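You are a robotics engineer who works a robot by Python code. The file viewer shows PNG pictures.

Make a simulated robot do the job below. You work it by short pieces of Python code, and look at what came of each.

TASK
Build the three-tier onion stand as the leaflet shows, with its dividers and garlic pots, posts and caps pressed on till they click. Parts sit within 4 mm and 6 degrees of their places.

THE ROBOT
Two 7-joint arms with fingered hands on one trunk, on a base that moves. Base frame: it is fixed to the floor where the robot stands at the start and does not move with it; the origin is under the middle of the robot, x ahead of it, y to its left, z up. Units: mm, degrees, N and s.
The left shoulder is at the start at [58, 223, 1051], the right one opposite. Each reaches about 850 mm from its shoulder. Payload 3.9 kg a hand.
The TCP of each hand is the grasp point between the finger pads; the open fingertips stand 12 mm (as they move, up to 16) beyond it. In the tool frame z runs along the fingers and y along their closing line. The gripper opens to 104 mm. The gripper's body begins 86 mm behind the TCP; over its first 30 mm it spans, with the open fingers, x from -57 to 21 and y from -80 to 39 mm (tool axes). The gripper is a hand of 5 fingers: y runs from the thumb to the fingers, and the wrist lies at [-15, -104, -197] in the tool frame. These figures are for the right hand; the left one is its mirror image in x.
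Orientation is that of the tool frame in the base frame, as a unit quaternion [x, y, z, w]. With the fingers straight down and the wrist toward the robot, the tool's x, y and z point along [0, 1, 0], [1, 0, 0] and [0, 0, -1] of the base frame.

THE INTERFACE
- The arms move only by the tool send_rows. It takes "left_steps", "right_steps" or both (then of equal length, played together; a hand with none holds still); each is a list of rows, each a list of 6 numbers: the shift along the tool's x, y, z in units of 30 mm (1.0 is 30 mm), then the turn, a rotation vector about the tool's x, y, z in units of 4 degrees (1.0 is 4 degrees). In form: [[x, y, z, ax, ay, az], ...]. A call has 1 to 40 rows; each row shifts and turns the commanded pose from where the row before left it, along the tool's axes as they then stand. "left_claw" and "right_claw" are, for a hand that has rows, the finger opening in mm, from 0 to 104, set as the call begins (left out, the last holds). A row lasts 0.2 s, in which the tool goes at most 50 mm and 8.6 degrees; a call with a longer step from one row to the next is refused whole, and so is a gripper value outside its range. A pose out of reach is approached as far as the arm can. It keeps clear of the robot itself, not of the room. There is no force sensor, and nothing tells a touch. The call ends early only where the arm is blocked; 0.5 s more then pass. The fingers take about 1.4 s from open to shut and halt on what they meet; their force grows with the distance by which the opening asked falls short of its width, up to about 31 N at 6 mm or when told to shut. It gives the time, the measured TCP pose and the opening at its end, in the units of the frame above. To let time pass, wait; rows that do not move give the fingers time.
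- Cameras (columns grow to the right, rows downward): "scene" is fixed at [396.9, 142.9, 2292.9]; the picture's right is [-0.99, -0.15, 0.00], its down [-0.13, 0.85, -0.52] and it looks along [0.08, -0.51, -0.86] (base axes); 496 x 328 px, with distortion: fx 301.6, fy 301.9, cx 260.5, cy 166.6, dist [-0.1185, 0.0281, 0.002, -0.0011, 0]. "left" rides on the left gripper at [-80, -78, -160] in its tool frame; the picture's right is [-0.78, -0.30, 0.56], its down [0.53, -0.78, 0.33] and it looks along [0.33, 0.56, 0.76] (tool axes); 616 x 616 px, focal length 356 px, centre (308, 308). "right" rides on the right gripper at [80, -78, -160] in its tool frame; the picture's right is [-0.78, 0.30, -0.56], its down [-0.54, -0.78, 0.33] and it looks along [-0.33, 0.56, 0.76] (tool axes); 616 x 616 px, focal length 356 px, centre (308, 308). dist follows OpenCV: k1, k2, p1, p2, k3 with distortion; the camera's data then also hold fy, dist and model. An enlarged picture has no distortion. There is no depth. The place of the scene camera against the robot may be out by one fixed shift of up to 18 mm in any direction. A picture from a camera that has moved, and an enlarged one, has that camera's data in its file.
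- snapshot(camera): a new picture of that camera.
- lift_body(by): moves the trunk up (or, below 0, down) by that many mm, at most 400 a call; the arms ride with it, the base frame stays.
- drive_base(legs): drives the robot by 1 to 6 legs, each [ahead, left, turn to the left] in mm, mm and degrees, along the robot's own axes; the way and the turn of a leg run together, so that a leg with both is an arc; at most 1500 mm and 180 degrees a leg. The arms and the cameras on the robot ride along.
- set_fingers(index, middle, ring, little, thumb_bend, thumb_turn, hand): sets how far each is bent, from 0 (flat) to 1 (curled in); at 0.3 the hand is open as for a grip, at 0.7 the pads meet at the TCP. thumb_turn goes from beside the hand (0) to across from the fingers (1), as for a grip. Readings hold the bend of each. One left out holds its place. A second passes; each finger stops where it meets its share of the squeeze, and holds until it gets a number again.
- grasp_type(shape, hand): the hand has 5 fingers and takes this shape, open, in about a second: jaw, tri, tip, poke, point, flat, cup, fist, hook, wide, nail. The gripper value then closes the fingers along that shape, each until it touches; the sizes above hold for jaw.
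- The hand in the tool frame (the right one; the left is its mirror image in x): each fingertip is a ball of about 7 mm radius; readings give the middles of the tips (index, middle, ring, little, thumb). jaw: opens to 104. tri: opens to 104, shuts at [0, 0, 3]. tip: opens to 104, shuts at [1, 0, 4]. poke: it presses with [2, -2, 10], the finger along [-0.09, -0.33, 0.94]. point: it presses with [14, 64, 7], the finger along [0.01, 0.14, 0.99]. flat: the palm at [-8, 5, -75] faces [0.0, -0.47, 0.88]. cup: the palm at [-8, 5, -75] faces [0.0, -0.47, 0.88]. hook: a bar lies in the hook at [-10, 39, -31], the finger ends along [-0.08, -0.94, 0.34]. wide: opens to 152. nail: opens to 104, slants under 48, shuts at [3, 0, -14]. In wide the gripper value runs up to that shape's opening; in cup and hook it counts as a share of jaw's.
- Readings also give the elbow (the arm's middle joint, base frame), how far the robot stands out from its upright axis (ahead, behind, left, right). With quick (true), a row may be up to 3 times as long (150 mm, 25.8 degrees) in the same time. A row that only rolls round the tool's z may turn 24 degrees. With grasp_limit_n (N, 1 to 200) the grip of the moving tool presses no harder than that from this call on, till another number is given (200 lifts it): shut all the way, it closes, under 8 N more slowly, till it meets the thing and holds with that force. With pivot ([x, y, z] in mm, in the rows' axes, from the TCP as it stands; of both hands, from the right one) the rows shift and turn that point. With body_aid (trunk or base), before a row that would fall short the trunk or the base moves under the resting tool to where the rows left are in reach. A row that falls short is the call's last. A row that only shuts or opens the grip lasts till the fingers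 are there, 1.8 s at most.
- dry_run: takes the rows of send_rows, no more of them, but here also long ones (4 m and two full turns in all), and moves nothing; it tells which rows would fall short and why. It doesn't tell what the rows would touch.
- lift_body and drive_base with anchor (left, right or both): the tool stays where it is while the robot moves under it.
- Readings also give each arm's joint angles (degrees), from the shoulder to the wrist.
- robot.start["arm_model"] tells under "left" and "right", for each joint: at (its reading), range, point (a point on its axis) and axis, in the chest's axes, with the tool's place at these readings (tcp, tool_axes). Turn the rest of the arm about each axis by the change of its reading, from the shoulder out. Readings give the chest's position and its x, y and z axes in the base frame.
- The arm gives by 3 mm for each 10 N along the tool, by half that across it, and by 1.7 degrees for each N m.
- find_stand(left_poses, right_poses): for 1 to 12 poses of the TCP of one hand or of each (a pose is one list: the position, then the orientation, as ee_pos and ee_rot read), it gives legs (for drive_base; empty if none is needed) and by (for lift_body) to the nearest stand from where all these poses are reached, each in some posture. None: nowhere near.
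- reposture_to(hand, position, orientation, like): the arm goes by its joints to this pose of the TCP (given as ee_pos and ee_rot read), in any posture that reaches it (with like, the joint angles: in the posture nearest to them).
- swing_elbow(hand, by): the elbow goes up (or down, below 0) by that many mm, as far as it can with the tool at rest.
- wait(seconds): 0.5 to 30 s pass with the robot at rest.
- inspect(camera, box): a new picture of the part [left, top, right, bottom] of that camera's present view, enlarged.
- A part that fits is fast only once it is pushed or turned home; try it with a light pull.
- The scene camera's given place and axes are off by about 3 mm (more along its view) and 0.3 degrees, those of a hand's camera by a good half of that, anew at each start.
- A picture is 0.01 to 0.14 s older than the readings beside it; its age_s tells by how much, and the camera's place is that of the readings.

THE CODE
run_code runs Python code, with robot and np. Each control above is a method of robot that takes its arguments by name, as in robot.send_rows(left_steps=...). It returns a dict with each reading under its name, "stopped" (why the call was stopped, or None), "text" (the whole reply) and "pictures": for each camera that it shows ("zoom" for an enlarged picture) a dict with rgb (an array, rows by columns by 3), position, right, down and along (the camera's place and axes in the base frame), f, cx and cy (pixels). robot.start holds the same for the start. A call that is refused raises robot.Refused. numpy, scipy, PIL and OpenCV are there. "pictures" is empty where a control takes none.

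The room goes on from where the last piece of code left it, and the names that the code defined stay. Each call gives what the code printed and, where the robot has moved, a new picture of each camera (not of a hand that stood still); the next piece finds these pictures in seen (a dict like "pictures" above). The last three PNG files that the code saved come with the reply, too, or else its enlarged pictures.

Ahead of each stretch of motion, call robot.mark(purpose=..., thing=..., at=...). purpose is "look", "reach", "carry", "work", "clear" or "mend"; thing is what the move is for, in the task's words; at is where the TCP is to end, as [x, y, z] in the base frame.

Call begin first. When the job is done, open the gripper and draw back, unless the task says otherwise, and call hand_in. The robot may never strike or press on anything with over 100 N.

Request:
begin()

```text
The code runs in /workdir/runs/start0.
time: 0.0
left_ee_pos: [498.9, -63.5, 1121.3]
left_ee_rot: [0.707, 0.707, 0.0, -0.001]
left_grip_width: 103.5
left_shape: jaw
left_bend: [0.3, 0.3, 0.3, 0.3, 0.3, 0.97]
left_fingertips: [[-6.0, 57.8, 3.5], [10.9, 59.9, 4.2], [27.7, 60.4, 0.1], [43.0, 57.2, -19.2], [0.2, -59.4, 2.1]]
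left_joint angles: [115.5, -0.3, -58.0, 80.2, 61.0, -115.2, 67.8]
left_elbow: [369.7, 203.7, 1150.4]
right_ee_pos: [334.7, -482.8, 1082.2]
right_ee_rot: [0.707, 0.707, 0.0, -0.001]
right_grip_width: 103.5
right_shape: jaw
right_bend: [0.3, 0.3, 0.3, 0.3, 0.3, 0.97]
right_fingertips: [[6.6, 57.4, 2.6], [-10.9, 59.0, 3.8], [-28.0, 59.0, 0.2], [-43.9, 57.3, -19.5], [-0.1, -59.4, 2.2]]
right_joint angles: [58.5, 121.4, -23.3, 109.8, 117.0, -72.3, 5.7]
right_elbow: [-54.1, -509.5, 1172.2]
trunk travel left (down, up): [-175.0, 216.0]
robot x, y, heading: [1.7, -1.4, 0.3]
stands out: [576.0, 424.0, 285.0, 577.0]
chest position: [19.2, -2.8, 1056.4]
chest axes: [[0.9859, 0.0004, -0.1672], [0.0, 1.0, 0.0024], [0.1672, -0.0024, 0.9859]]
at 0 s; pictures: scene, right, left
```

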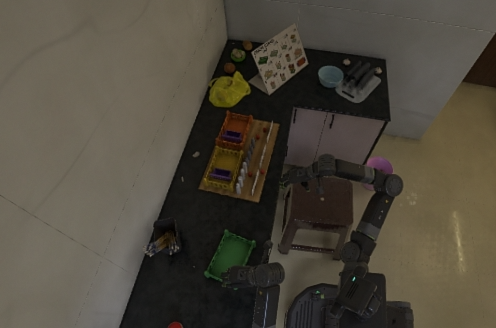

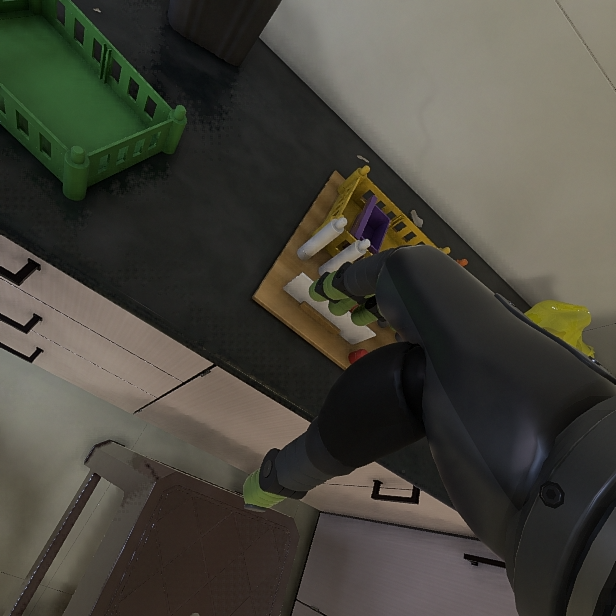

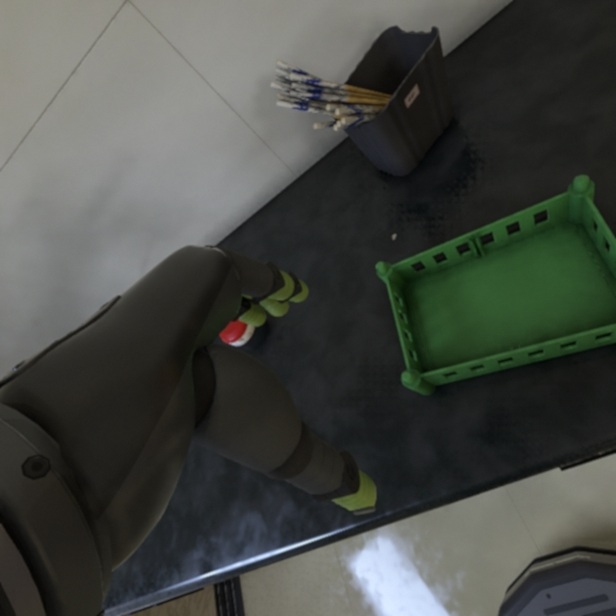

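```python
import json
from PIL import Image
print(robot.start.keys())
for k,v in robot.start.items():
    if k not in('pictures',): print(k, v)
for c,p in robot.start['pictures'].items():
    print(c,{k:v for k,v in p.items() if k!='rgb'})
r=robot.inspect(camera='scene',box=[240,15,320,100])
print(r['text'])
r=robot.inspect(camera='scene',box=[190,100,295,210])
r=robot.inspect(camera='scene',box=[190,215,280,300])
```

```text
dict_keys(['stopped', 'text', 'time', 'left_ee_pos', 'left_ee_rot', 'left_grip_width', 'left_shape', 'left_bend', 'left_fingertips', 'left_joint angles', 'left_elbow', 'right_ee_pos', 'right_ee_rot', 'right_grip_width', 'right_shape', 'right_bend', 'right_fingertips', 'right_joint angles', 'right_elbow', 'trunk travel left (down, up)', 'robot x, y, heading', 'stands out', 'chest position', 'chest axes', 'pictures', 'arm_model'])
stopped None
text time: 0.0
left_ee_pos: [498.9, -63.5, 1121.3]
left_ee_rot: [0.707, 0.707, 0.0, -0.001]
left_grip_width: 103.5
left_shape: jaw
left_bend: [0.3, 0.3, 0.3, 0.3, 0.3, 0.97]
left_fingertips: [[-6.0, 57.8, 3.5], [10.9, 59.9, 4.2], [27.7, 60.4, 0.1], [43.0, 57.2, -19.2], [0.2, -59.4, 2.1]]
left_joint angles: [115.5, -0.3, -58.0, 80.2, 61.0, -115.2, 67.8]
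left_elbow: [369.7, 203.7, 1150.4]
right_ee_pos: [334.7, -482.8, 1082.2]
right_ee_rot: [0.707, 0.707, 0.0, -0.001]
right_grip_width: 103.5
right_shape: jaw
right_bend: [0.3, 0.3, 0.3, 0.3, 0.3, 0.97]
right_fingertips: [[6.6, 57.4, 2.6], [-10.9, 59.0, 3.8], [-28.0, 59.0, 0.2], [-43.9, 57.3, -19.5], [-0.1, -59.4, 2.2]]
right_joint angles: [58.5, 121.4, -23.3, 109.8, 117.0, -72.3, 5.7]
right_elbow: [-54.1, -509.5, 1172.2]
trunk travel left (down, up): [-175.0, 216.0]
robot x, y, heading: [1.7, -1.4, 0.3]
stands out: [576.0, 424.0, 285.0, 577.0]
chest position: [19.2, -2.8, 1056.4]
chest axes: [[0.9859, 0.0004, -0.1672], [0.0, 1.0, 0.0024], [0.1672, -0.0024, 0.9859]]
time 0.0
left_ee_pos [498.9, -63.5, 1121.3]
left_ee_rot [0.707, 0.707, 0.0, -0.001]
left_grip_width 103.5
left_shape jaw
left_bend [0.3, 0.3, 0.3, 0.3, 0.3, 0.97]
left_fingertips [[-6.0, 57.8, 3.5], [10.9, 59.9, 4.2], [27.7, 60.4, 0.1], [43.0, 57.2, -19.2], [0.2, -59.4, 2.1]]
left_joint angles [115.5, -0.3, -58.0, 80.2, 61.0, -115.2, 67.8]
left_elbow [369.7, 203.7, 1150.4]
right_ee_pos [334.7, -482.8, 1082.2]
right_ee_rot [0.707, 0.707, 0.0, -0.001]
right_grip_width 103.5
right_shape jaw
right_bend [0.3, 0.3, 0.3, 0.3, 0.3, 0.97]
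right_fingertips [[6.6, 57.4, 2.6], [-10.9, 59.0, 3.8], [-28.0, 59.0, 0.2], [-43.9, 57.3, -19.5], [-0.1, -59.4, 2.2]]
right_joint angles [58.5, 121.4, -23.3, 109.8, 117.0, -72.3, 5.7]
right_elbow [-54.1, -509.5, 1172.2]
trunk travel left (down, up) [-175.0, 216.0]
robot x, y, heading [1.7, -1.4, 0.3]
stands out [576.0, 424.0, 285.0, 577.0]
chest position [19.2, -2.8, 1056.4]
chest axes [[0.9859, 0.0004, -0.1672], [0.0, 1.0, 0.0024], [0.1672, -0.0024, 0.9859]]
arm_model {'left': {'at': [115.48, -0.29, -58.05, 80.16, 60.97, -115.21, 67.79], 'range': [[-66.0, 170.0], [-23.0, 147.0], [-147.0, 147.0], [2.0, 144.0], [-164.0, 164.0], [-115.0, 115.0], [-172.0, 172.0]], 'point': [[39.2, 156.0, 0.2], [39.2, 225.6, 0.0], [127.9, 225.1, 42.3], [330.2, 207.2, 150.7], [341.6, 129.1, 210.2], [326.2, -42.7, 322.2], [366.2, -42.9, 284.4]], 'axis': [[-0.0004, -1.0, 0.0024], [-0.4309, 0.0023, 0.9024], [-0.9024, 0.0044, -0.4309], [0.363, -0.5311, -0.7656], [0.0746, 0.8356, -0.5443], [-0.6359, -0.3805, -0.6714], [-0.7268, 0.0027, 0.6869]], 'slides': [False, False, False, False, False, False, False], 'tcp': [462.1, -58.4, 145.2], 'tool_axes': [[0.0, 1.0, -0.0038], [0.9859, 0.0006, 0.167], [0.167, -0.0038, -0.9859]]}, 'right': {'at': [58.51, 121.37, -23.27, 109.78, 116.95, -72.32, 5.68], 'range': [[-66.0, 170.0], [-23.0, 147.0], [-147.0, 147.0], [2.0, 144.0], [-164.0, 164.0], [-115.0, 115.0], [-172.0, 172.0]], 'point': [[39.1, -151.0, 0.9], [39.1, -220.5, 1.0], [-4.6, -304.4, 27.9], [-91.2, -504.1, 102.8], [-10.0, -512.2, 158.5], [169.3, -492.4, 257.2], [209.3, -492.5, 219.4]], 'axis': [[-0.0004, -1.0, 0.0024], [-0.5217, -0.0018, -0.8531], [-0.4445, -0.853, 0.2736], [-0.4628, 0.4802, 0.7451], [0.8721, 0.0961, 0.4797], [0.0683, -0.9948, 0.0752], [0.7265, -0.0021, -0.6872]], 'slides': [False, False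, False, False, False, False, False], 'tcp': [305.2, -478.0, 80.1], 'tool_axes': [[-0.0003, 1.0, -0.0033], [0.986, 0.0008, 0.1667], [0.1667, -0.0032, -0.986]]}}
scene {'position': array([ 396.9,  142.9, 2292.9]), 'right': array([-0.9886, -0.1503,  0.    ]), 'down': array([-0.1287,  0.8464, -0.5167]), 'along': array([ 0.0777, -0.5109, -0.8561]), 'f': 301.6, 'cx': 260.5, 'cy': 166.6, 'fy': 301.9, 'dist': array([-0.1185,  0.0281,  0.002 , -0.0011,  0.    ]), 'model': 'radial', 'age_s': 0.115}
right {'position': array([ 256.1, -403.5, 1243. ]), 'right': array([ 0.2968, -0.7773,  0.5546]), 'down': array([-0.7776, -0.534 , -0.3322]), 'along': array([ 0.5543, -0.3327, -0.763 ]), 'f': 356.5, 'cx': 308.0, 'cy': 308.0, 'age_s': 0.114}
left {'position': array([ 422.3, -145. , 1281.8]), 'right': array([-0.2951, -0.7757, -0.5579]), 'down': array([-0.7782,  0.5339, -0.3308]), 'along': array([ 0.5545,  0.3365, -0.7611]), 'f': 356.5, 'cx': 308.0, 'cy': 308.0, 'age_s': 0.133}
3.59 times; it has an f, cx and cy of its own
at 0 s; pictures: 002_zoom.png, 003_zoom.png, 004_zoom.png
```

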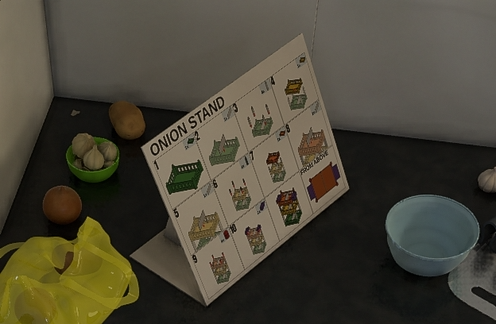

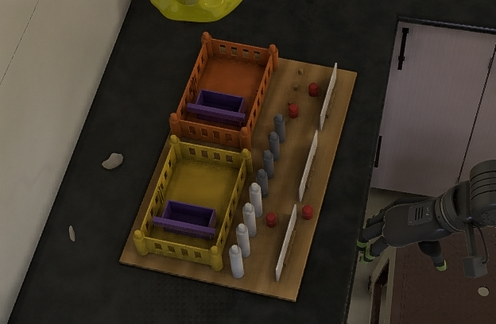

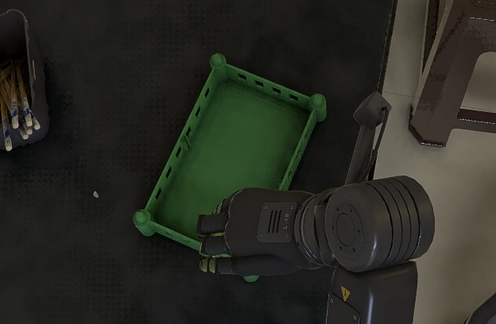

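```python
import cv2
def zoom(cam,box,scale=2,name=None):
    r=robot.inspect(camera=cam,box=list(box))
    p=r['pictures']['zoom']
    im=p['rgb']
    if name:
        im2=cv2.resize(im,None,fx=scale,fy=scale,interpolation=cv2.INTER_CUBIC)
        Image.fromarray(im2).save(name)
    return p
p1=zoom('scene',[245,20,320,70],3,'a.png')
p2=zoom('scene',[245,50,320,100],3,'b.png')
print({k:v for k,v in p1.items() if k!='rgb'}, p1['rgb'].shape)
```

```text
{'position': array([ 396.9,  142.9, 2292.9]), 'right': array([-0.9886, -0.1503,  0.    ]), 'down': array([-0.1287,  0.8464, -0.5167]), 'along': array([ 0.0777, -0.5109, -0.8561]), 'f': 1807.2, 'cx': 110.6, 'cy': 910.7, 'age_s': 0.115} (324, 496, 3)
at 0 s; pictures: a.png, b.png
```

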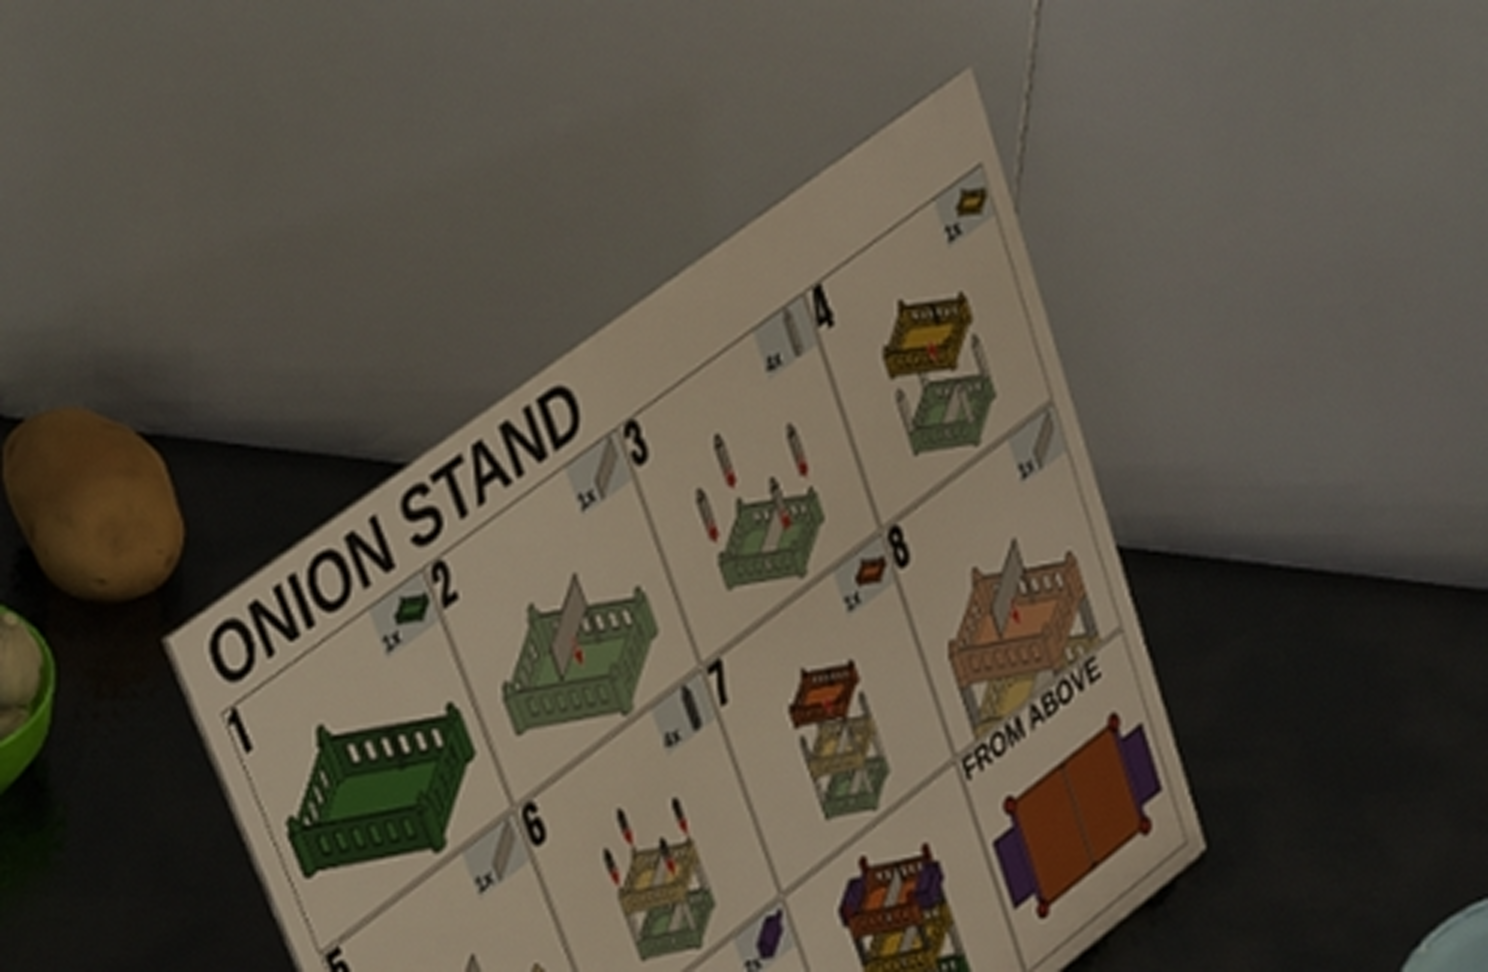

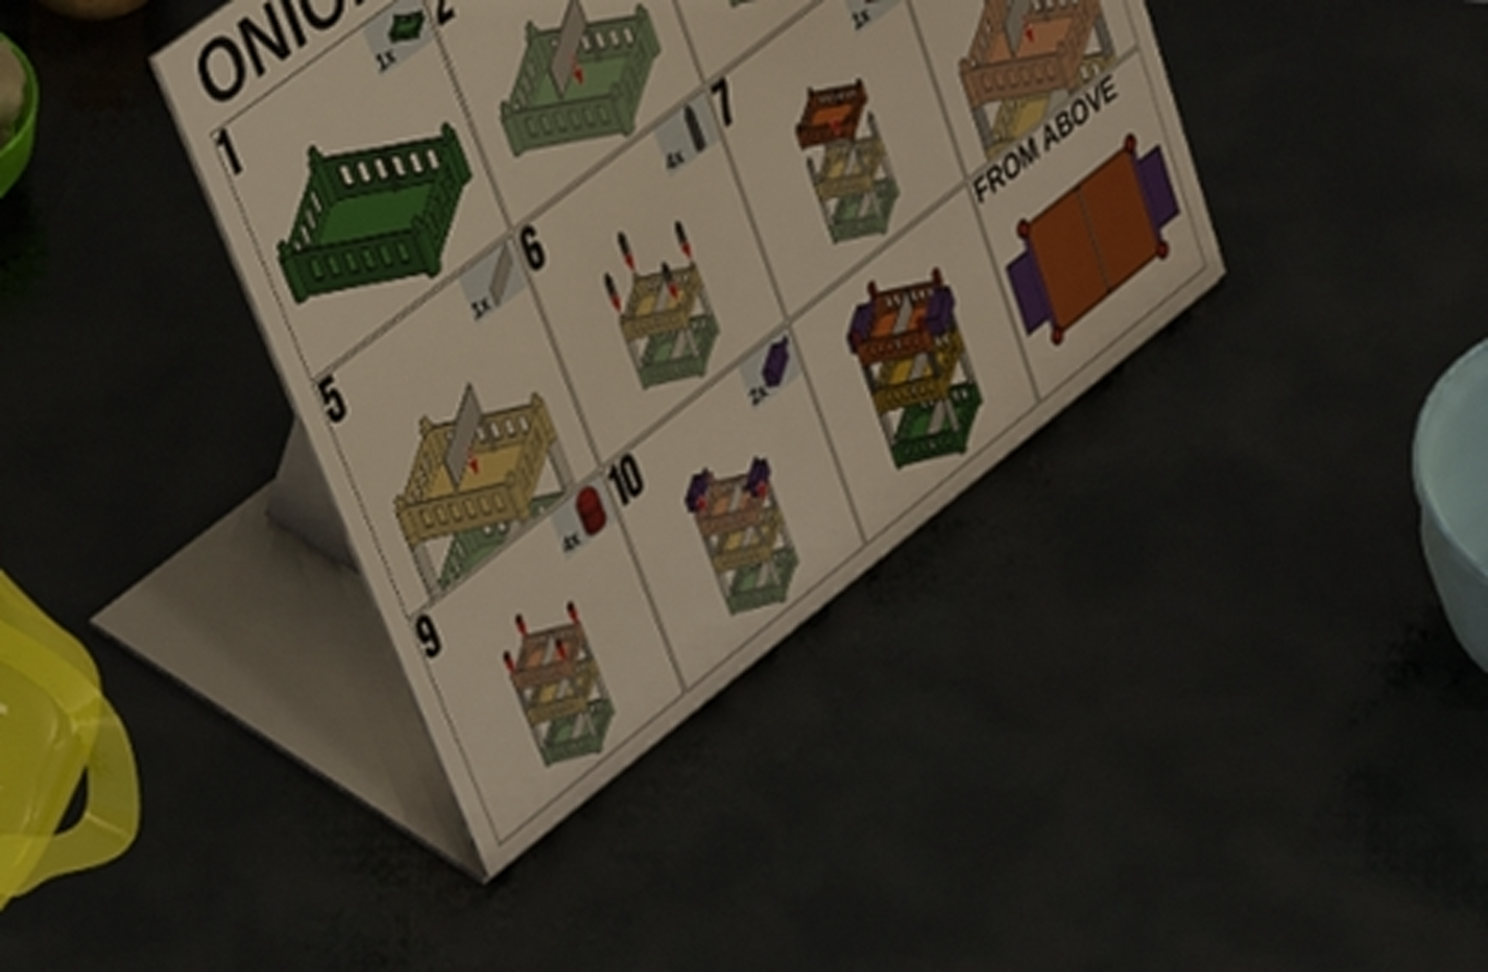

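```python
def proj(p,X):
    X=np.atleast_2d(np.array(X,float)); d=X-p['position']
    x=d@p['right']; y=d@p['down']; z=d@p['along']
    u=x/z; v=y/z
    if 'dist' in p and p.get('dist') is not None:
        k1,k2,p1_,p2_,k3=p['dist']; r2=u*u+v*v; rad=1+k1*r2+k2*r2*r2+k3*r2**3
        u,v=u*rad+2*p1_*u*v+p2_*(r2+2*u*u), v*rad+p1_*(r2+2*v*v)+2*p2_*u*v
    return np.stack([p['cx']+p['f']*u,p['cy']+p.get('fy',p['f'])*v],1)
def ray(p,u,v):
    x=(u-p['cx'])/p['f']; y=(v-p['cy'])/p.get('fy',p['f'])
    if 'dist' in p and p.get('dist') is not None:
        K=np.eye(3); xy=cv2.undistortPoints(np.array([[[x,y]]],float),K,np.array(p['dist'],float))[0,0]; x,y=xy
    d=p['along']+x*p['right']+y*p['down']; return d/np.linalg.norm(d)
def onz(p,u,v,z):
    d=ray(p,u,v); t=(z-p['position'][2])/d[2]; return p['position']+t*d
def tri(obs):
    A=np.zeros((3,3));b=np.zeros(3)
    for p,u,v in obs:
        d=ray(p,u,v);M=np.eye(3)-np.outer(d,d);A+=M;b+=M@p['position']
    X=np.linalg.solve(A,b)
    res=[float(np.linalg.norm((np.eye(3)-np.outer(ray(p,u,v),ray(p,u,v)))@(X-p['position']))) for p,u,v in obs]
    return X,np.round(res,1)
np.set_printoptions(precision=1,suppress=True,linewidth=160)
# mosaic for leaflet
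def avgzoom(cam,box,n=4):
    ps=[robot.inspect(camera=cam,box=list(box))['pictures']['zoom'] for i in range(n)]
    p=dict(ps[0]); p['rgb']=np.mean([q['rgb'].astype(float) for q in ps],0).astype(np.uint8); return p
pa=avgzoom('scene',[245,20,320,70]); pb=avgzoom('scene',[245,50,320,100])
print(pa['cx'],pa['cy'],pb['cx'],pb['cy'],pa['f'],pb['f'])
# corners as rays
TL=ray(pa,165/3,638/3);TR=ray(pa,972/3,68/3);BR=ray(pa,1206/3,848/3);BL=ray(pb,485/3,882/3)
W,H=1800,1350
out=np.zeros((H,W,3),np.uint8)
for p in (pb,pa):
    src=proj(p,[p['position']+1000*d for d in(TL,TR,BR,BL)]).astype(np.float32)
    M=cv2.getPerspectiveTransform(src,np.float32([[0,0],[W,0],[W,H],[0,H]]))
    w=cv2.warpPerspective(p['rgb'],M,(W,H),flags=cv2.INTER_CUBIC)
    m=cv2.warpPerspective(np.ones(p['rgb'].shape[:2],np.uint8),M,(W,H),flags=cv2.INTER_NEAREST)
    m=cv2.erode(m,np.ones((15,15),np.uint8))>0
    out[m]=w[m]
out=np.clip(out.astype(float)*1.7,0,255).astype(np.uint8)
Image.fromarray(out).save('leaf.png')
def show(p,name,scale=3,gain=1.6):
    im=np.clip(p['rgb'].astype(float)*gain,0,255).astype(np.uint8)
    Image.fromarray(cv2.resize(im,None,fx=scale,fy=scale,interpolation=cv2.INTER_CUBIC)).save(name)
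s1=avgzoom('scene',[200,105,282,160]);show(s1,'b.png')
s2=avgzoom('scene',[195,150,277,205]);show(s2,'c.png')
```

```text
110.6 910.7 107.8 738.2 1807.2 1862.4
at 0 s; pictures: leaf.png, b.png, c.png
```

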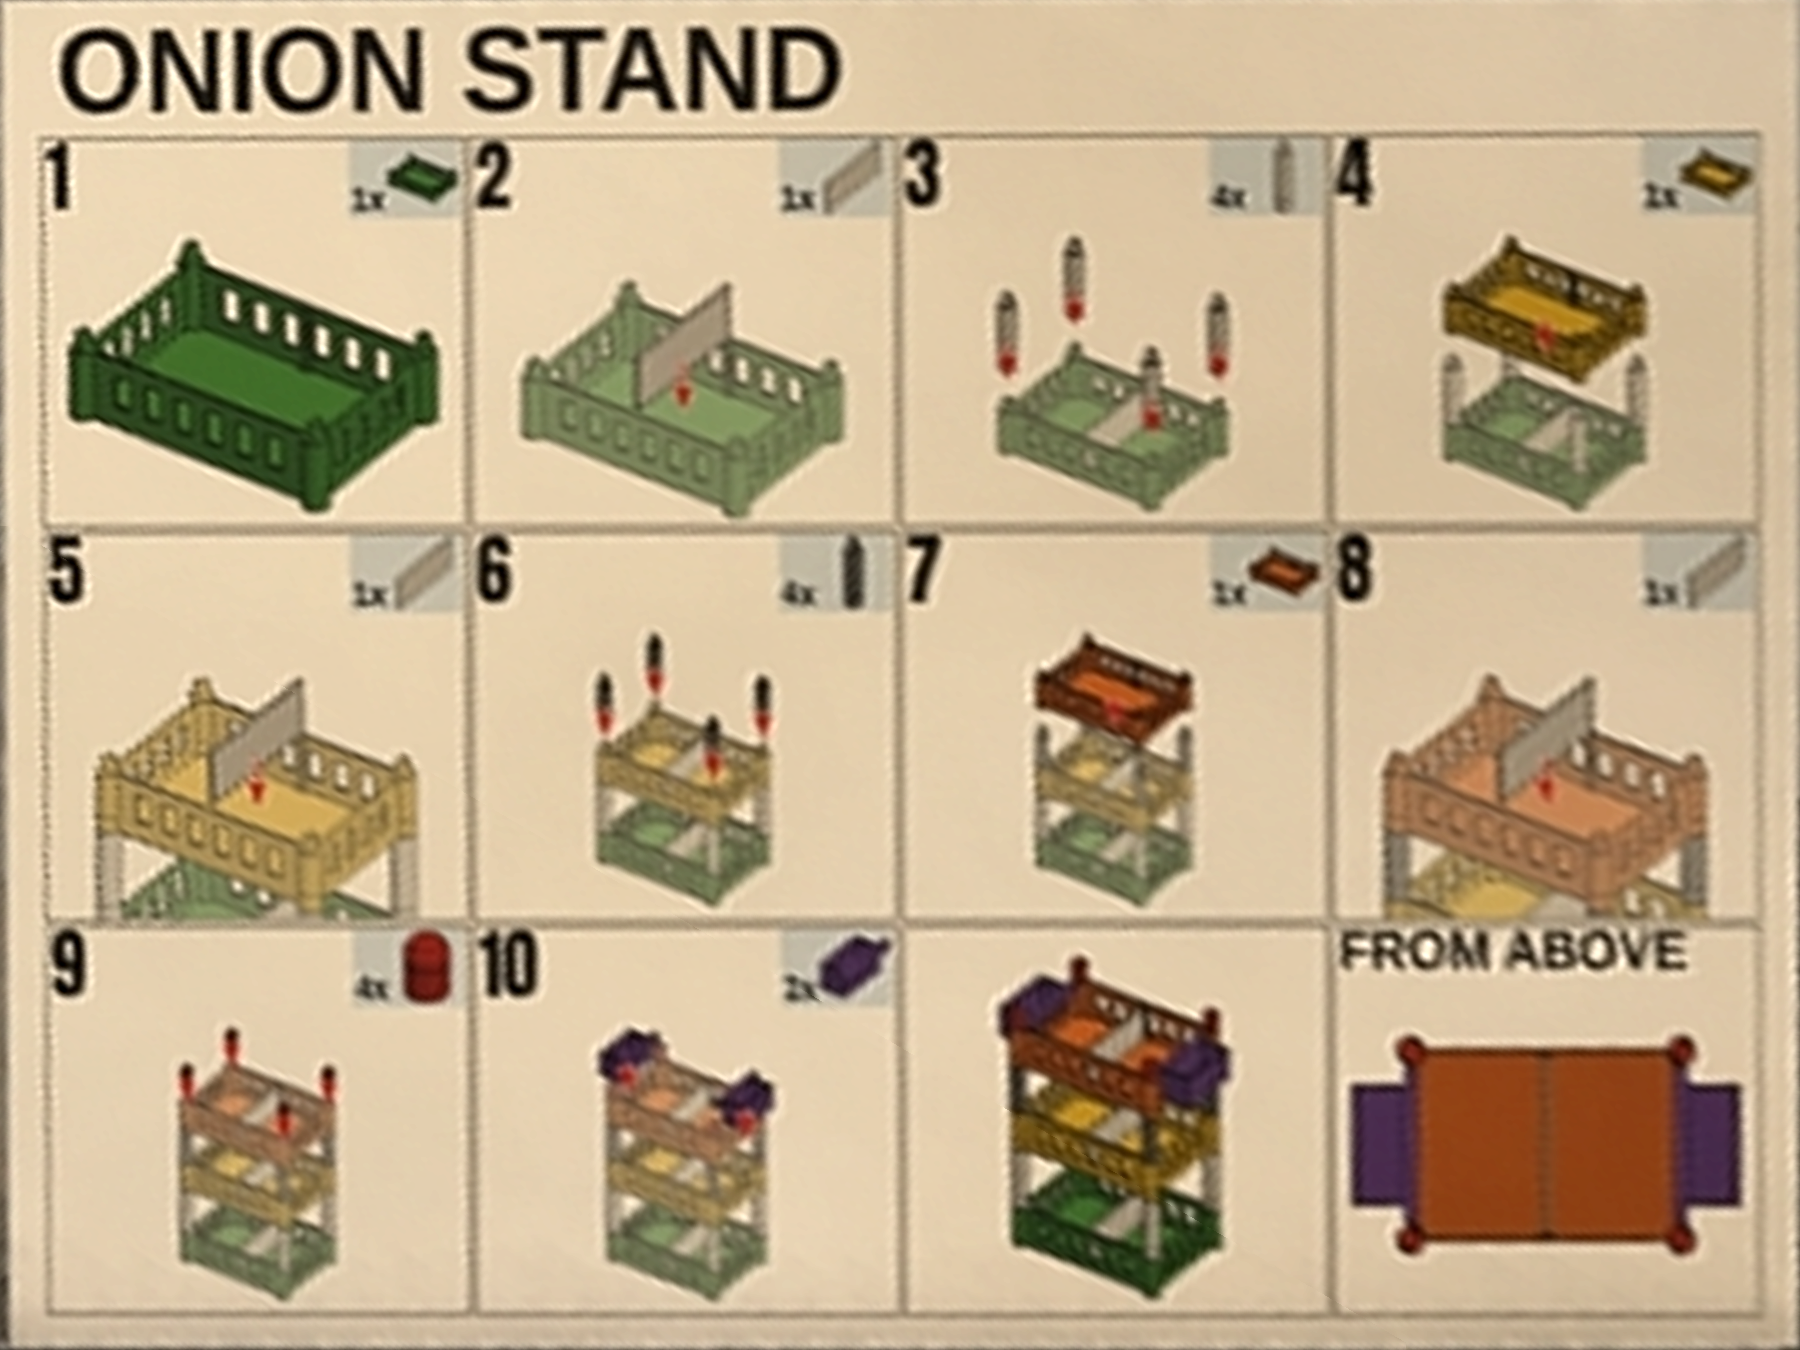

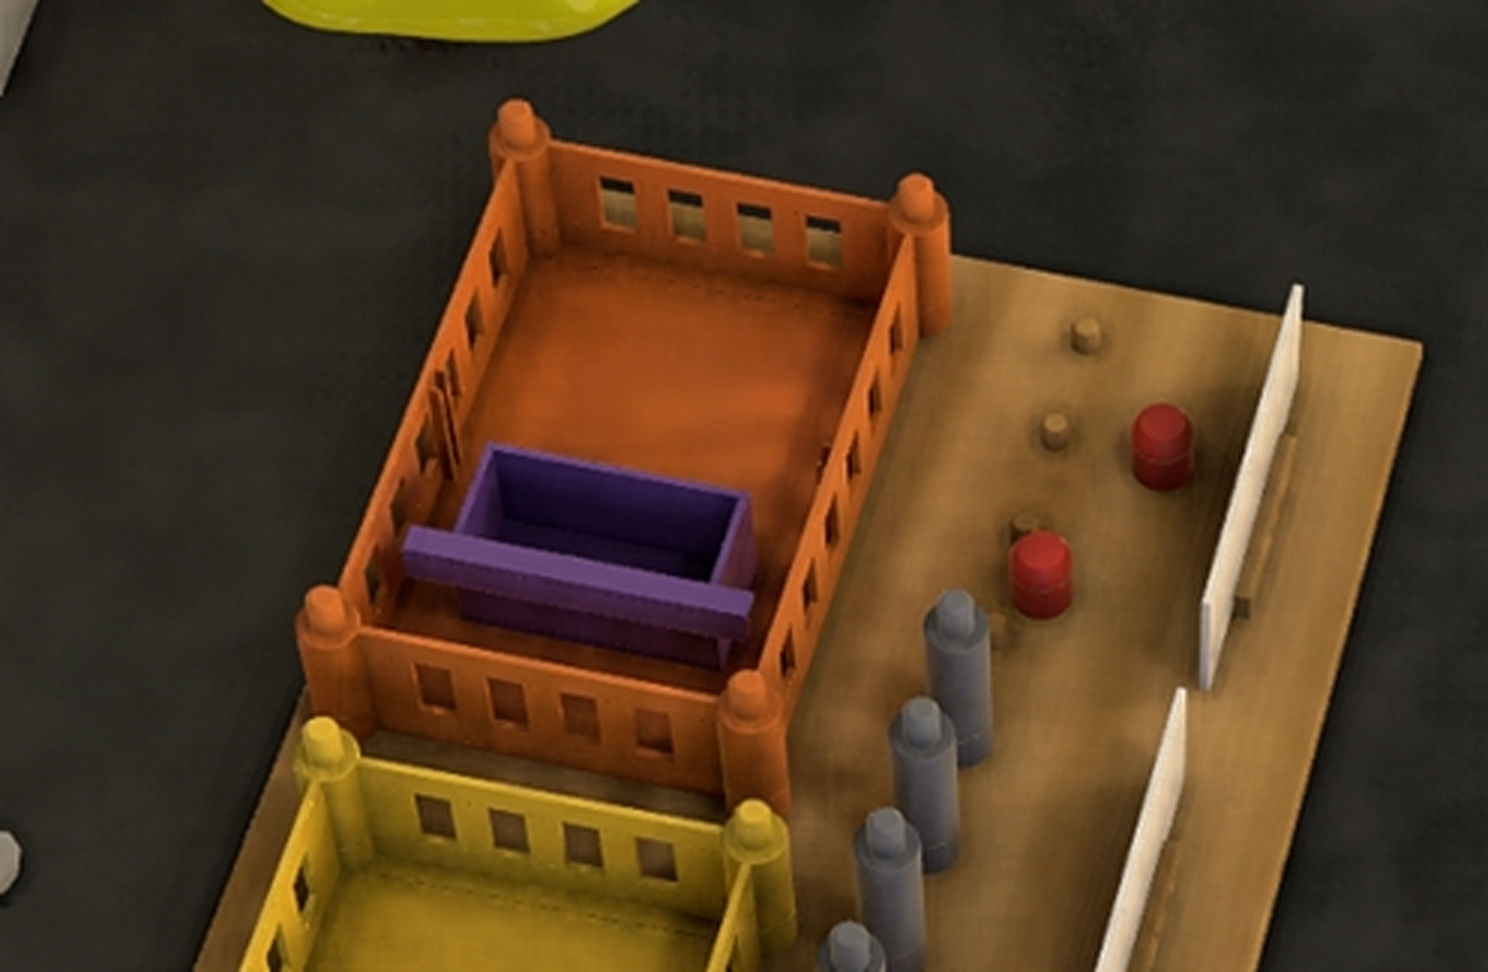

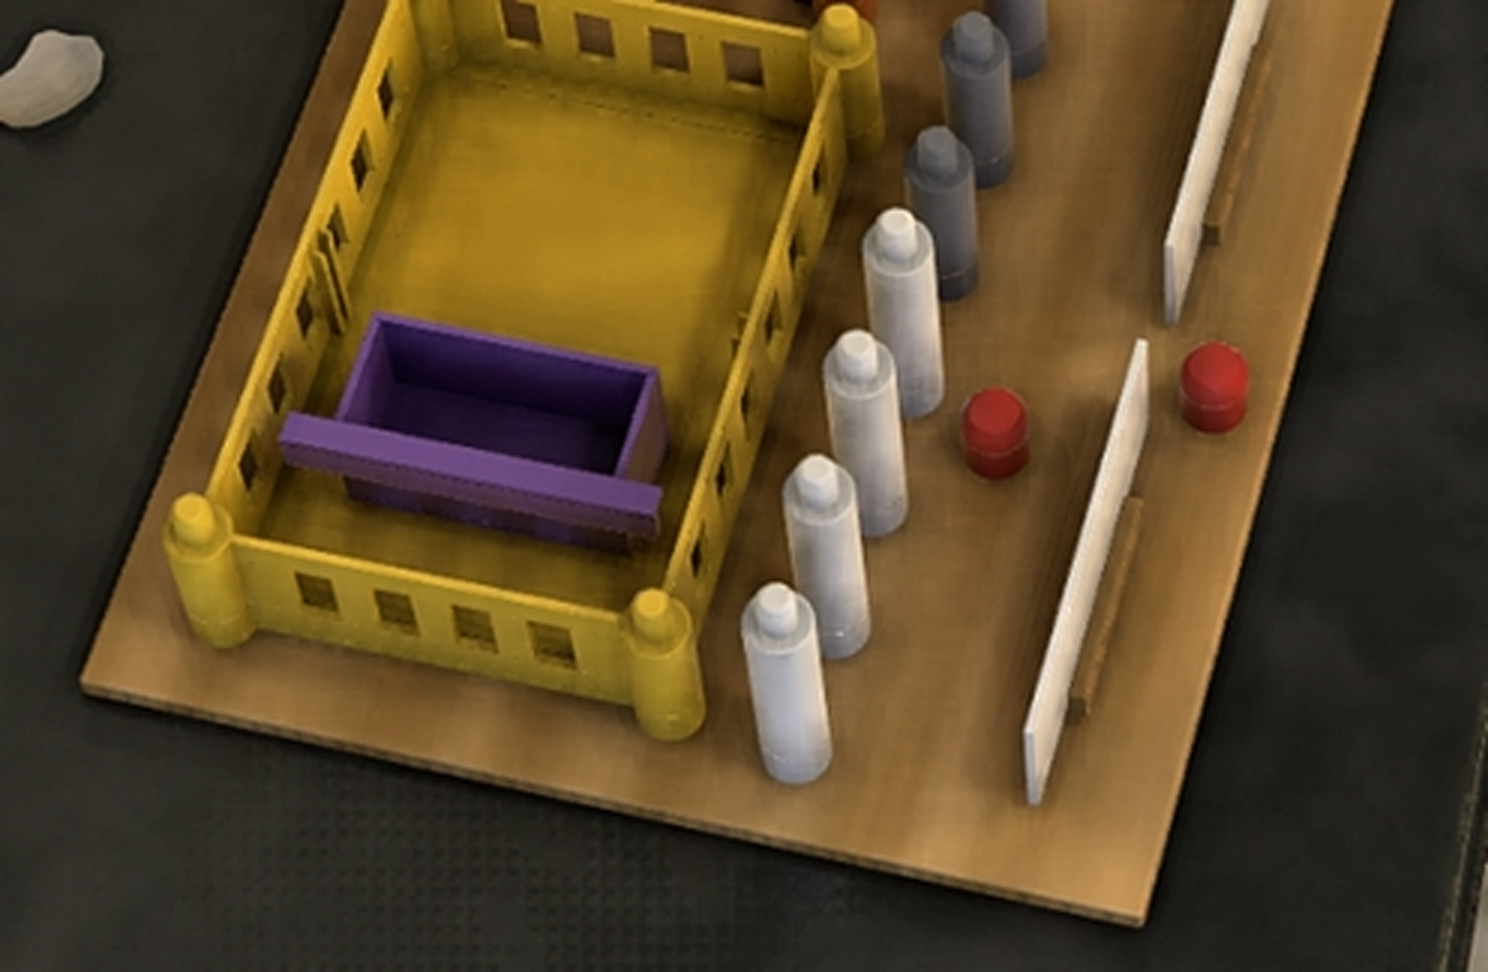

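```python
L1=avgzoom('left',[366,160,616,410]);show(L1,'a.png',2,1.3)
R1=avgzoom('right',[0,0,210,210]);show(R1,'b.png',2,1.5)
R2=avgzoom('right',[245,150,475,380]);show(R2,'c.png',2,1.4)
print(L1['rgb'].shape)
```

```text
(616, 616, 3)
at 0 s; pictures: a.png, b.png, c.png
```

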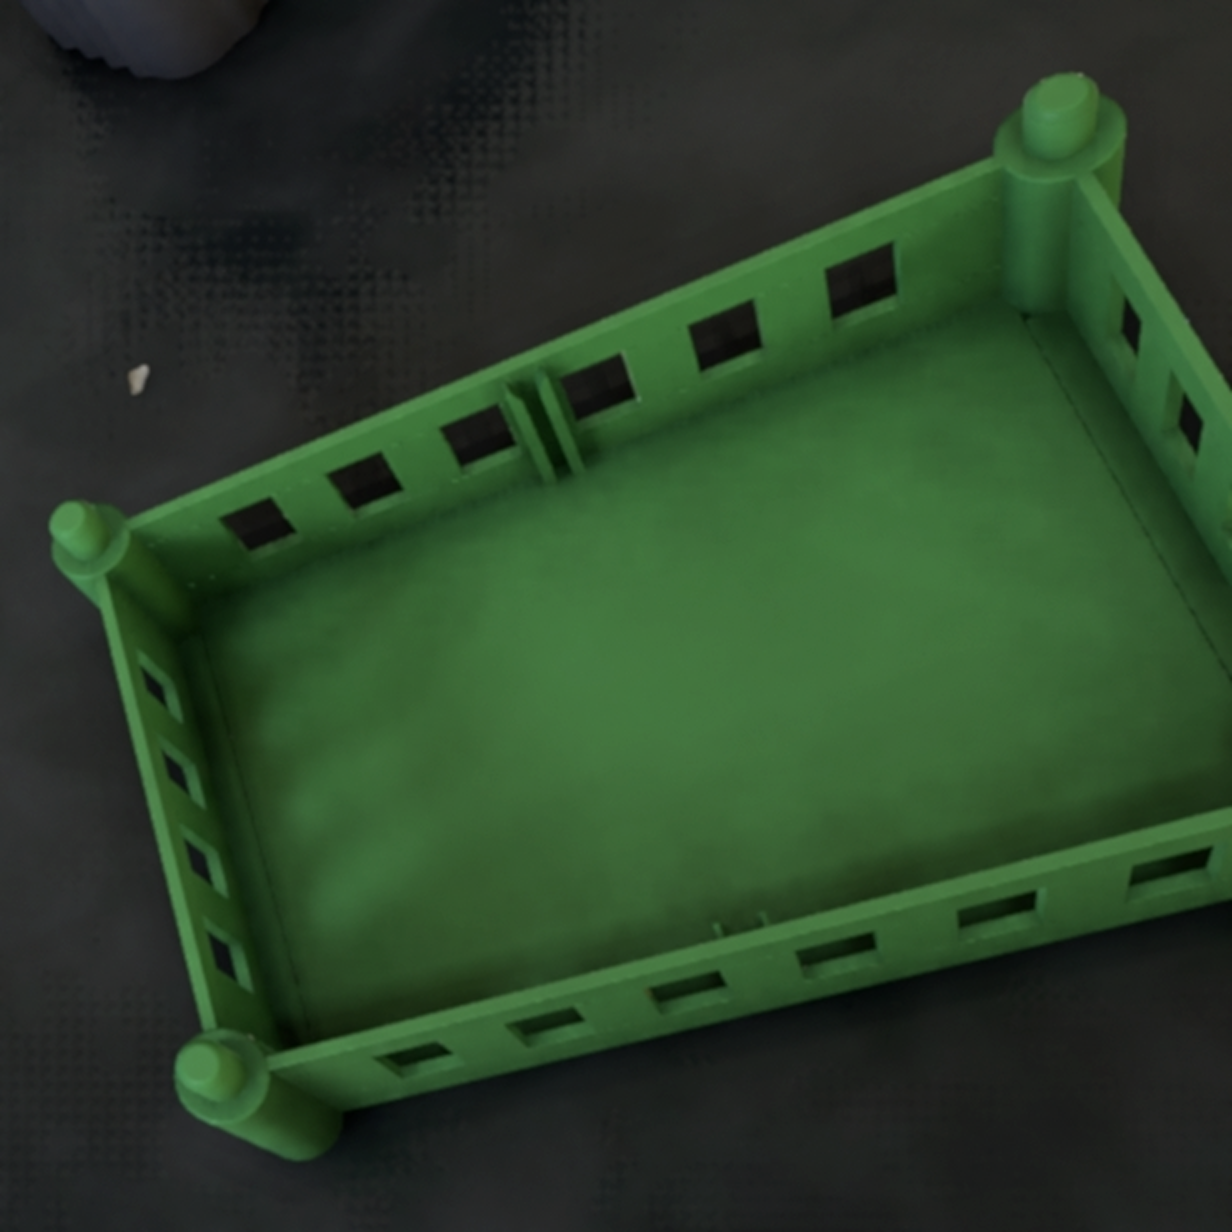

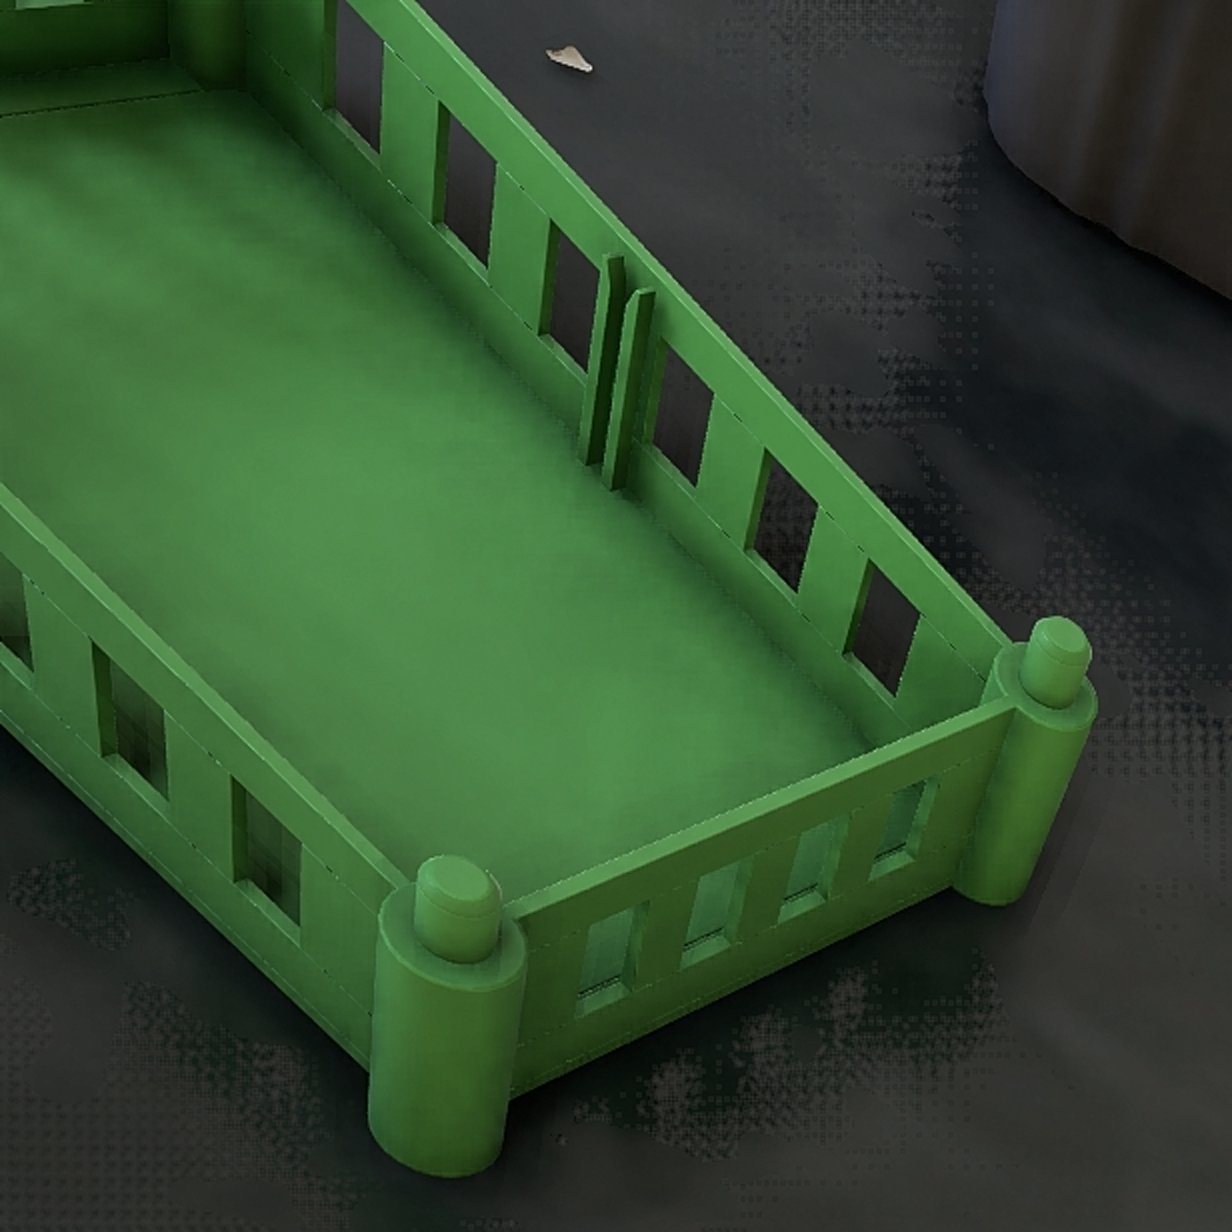

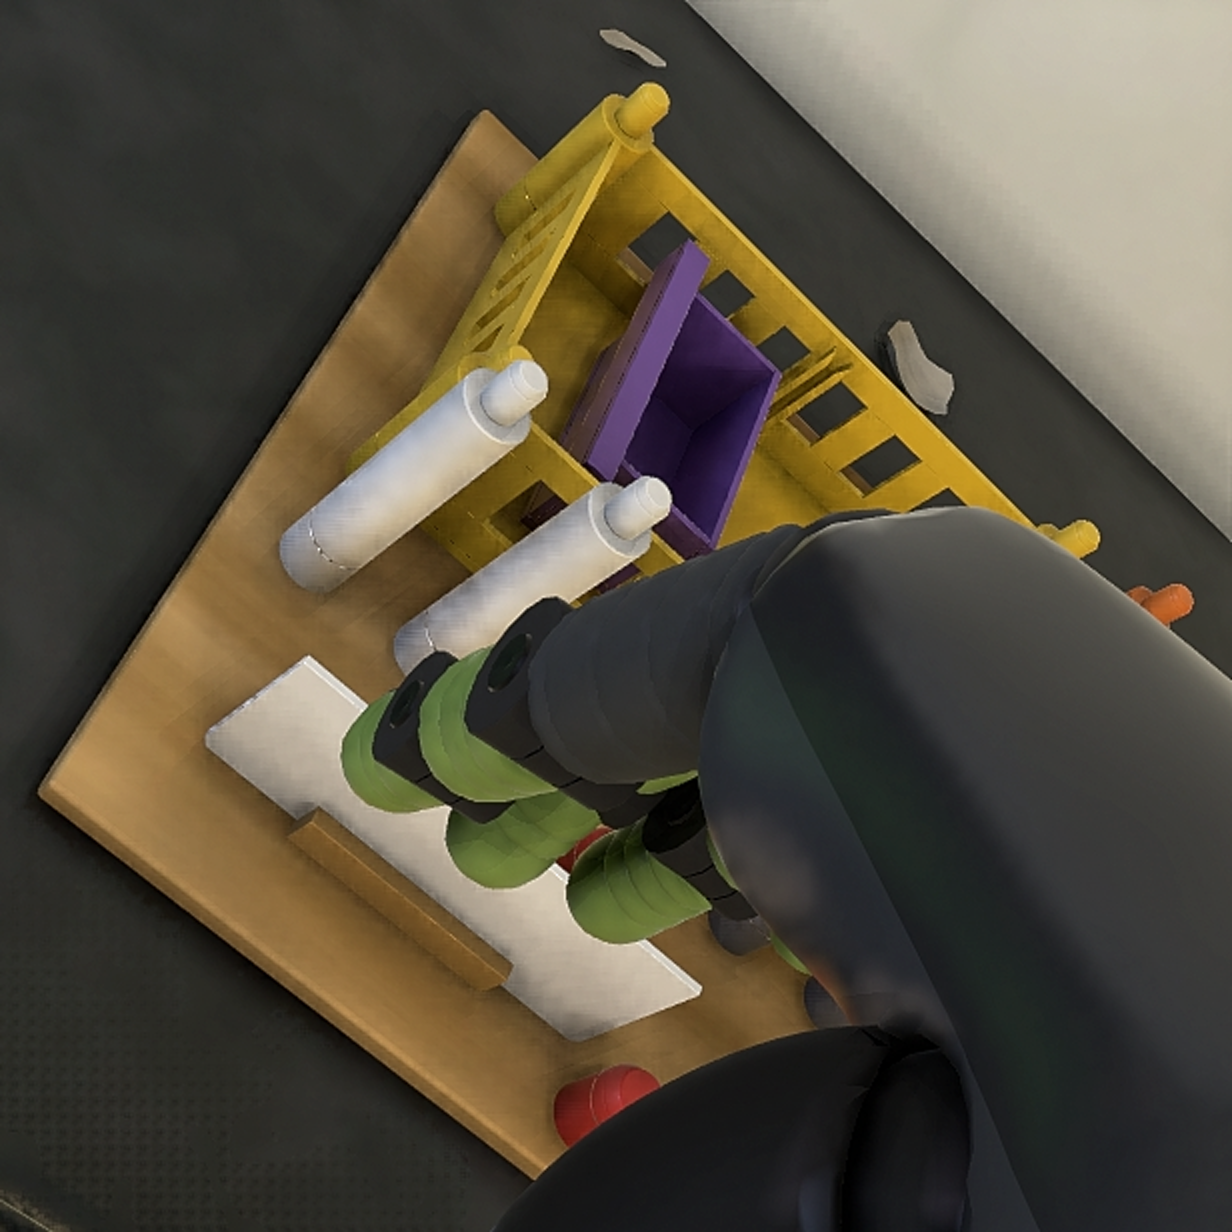

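```python
s3=avgzoom('scene',[195,226,277,286]);show(s3,'a.png',3,1.8)
X,res=tri([(L1,1061/2,96/2),(R1,1060/2,638/2)]);print('green far right peg top',X,res)
z=X[2]
print(onz(L1,72/2,520/2,z),onz(L1,203/2,1063/2,z),onz(R1,455/2,878/2,z))
print('rib', tri([(L1,540/2,371/2),(R1,648/2,290/2)]))
print('crumb', tri([(L1,139/2,378/2),(R1,570/2,60/2)]))
print('white post1', tri([(R2,528/2,381/2),(s2,776/3,598/3)]))
print('white post2', tri([(R2,653/2,498/2),(s2,818/3,470/3)]))
print('yellow peg', tri([(R2,654/2,99/2),(s2,191/3,508/3)]))
print('board corner', tri([(R2,38/2,790/2),(s2,1143/3,915/3)]))
print('board corner', tri([(R2,486/2,110/2),(s2,82/3,682/3)]))
```

```text
green far right peg top [ 631.8 -300.1  913.3] [0.2 0.2]
[681.3 -94.3 913.3] [544.5 -61.4 913.3] [ 495.7 -265.7  913.3]
rib (array([ 654.4, -200.5,  896.3]), array([0.4, 0.4]))
crumb (array([ 759. , -123. ,  844.8]), array([0.3, 0.3]))
white post1 (array([ 616.4, -536.4,  952.5]), array([2.8, 2.8]))
white post2 (array([ 612.7, -579.8,  951.9]), array([2.6, 2.6]))
yellow peg (array([ 797.4, -556.2,  921.6]), array([2.4, 2.4]))
board corner (array([ 504.2, -497.7,  854.2]), array([4.1, 4.1]))
board corner (array([ 835.3, -528.5,  853.2]), array([1.6, 1.6]))
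at 0 s; pictures: a.png
```

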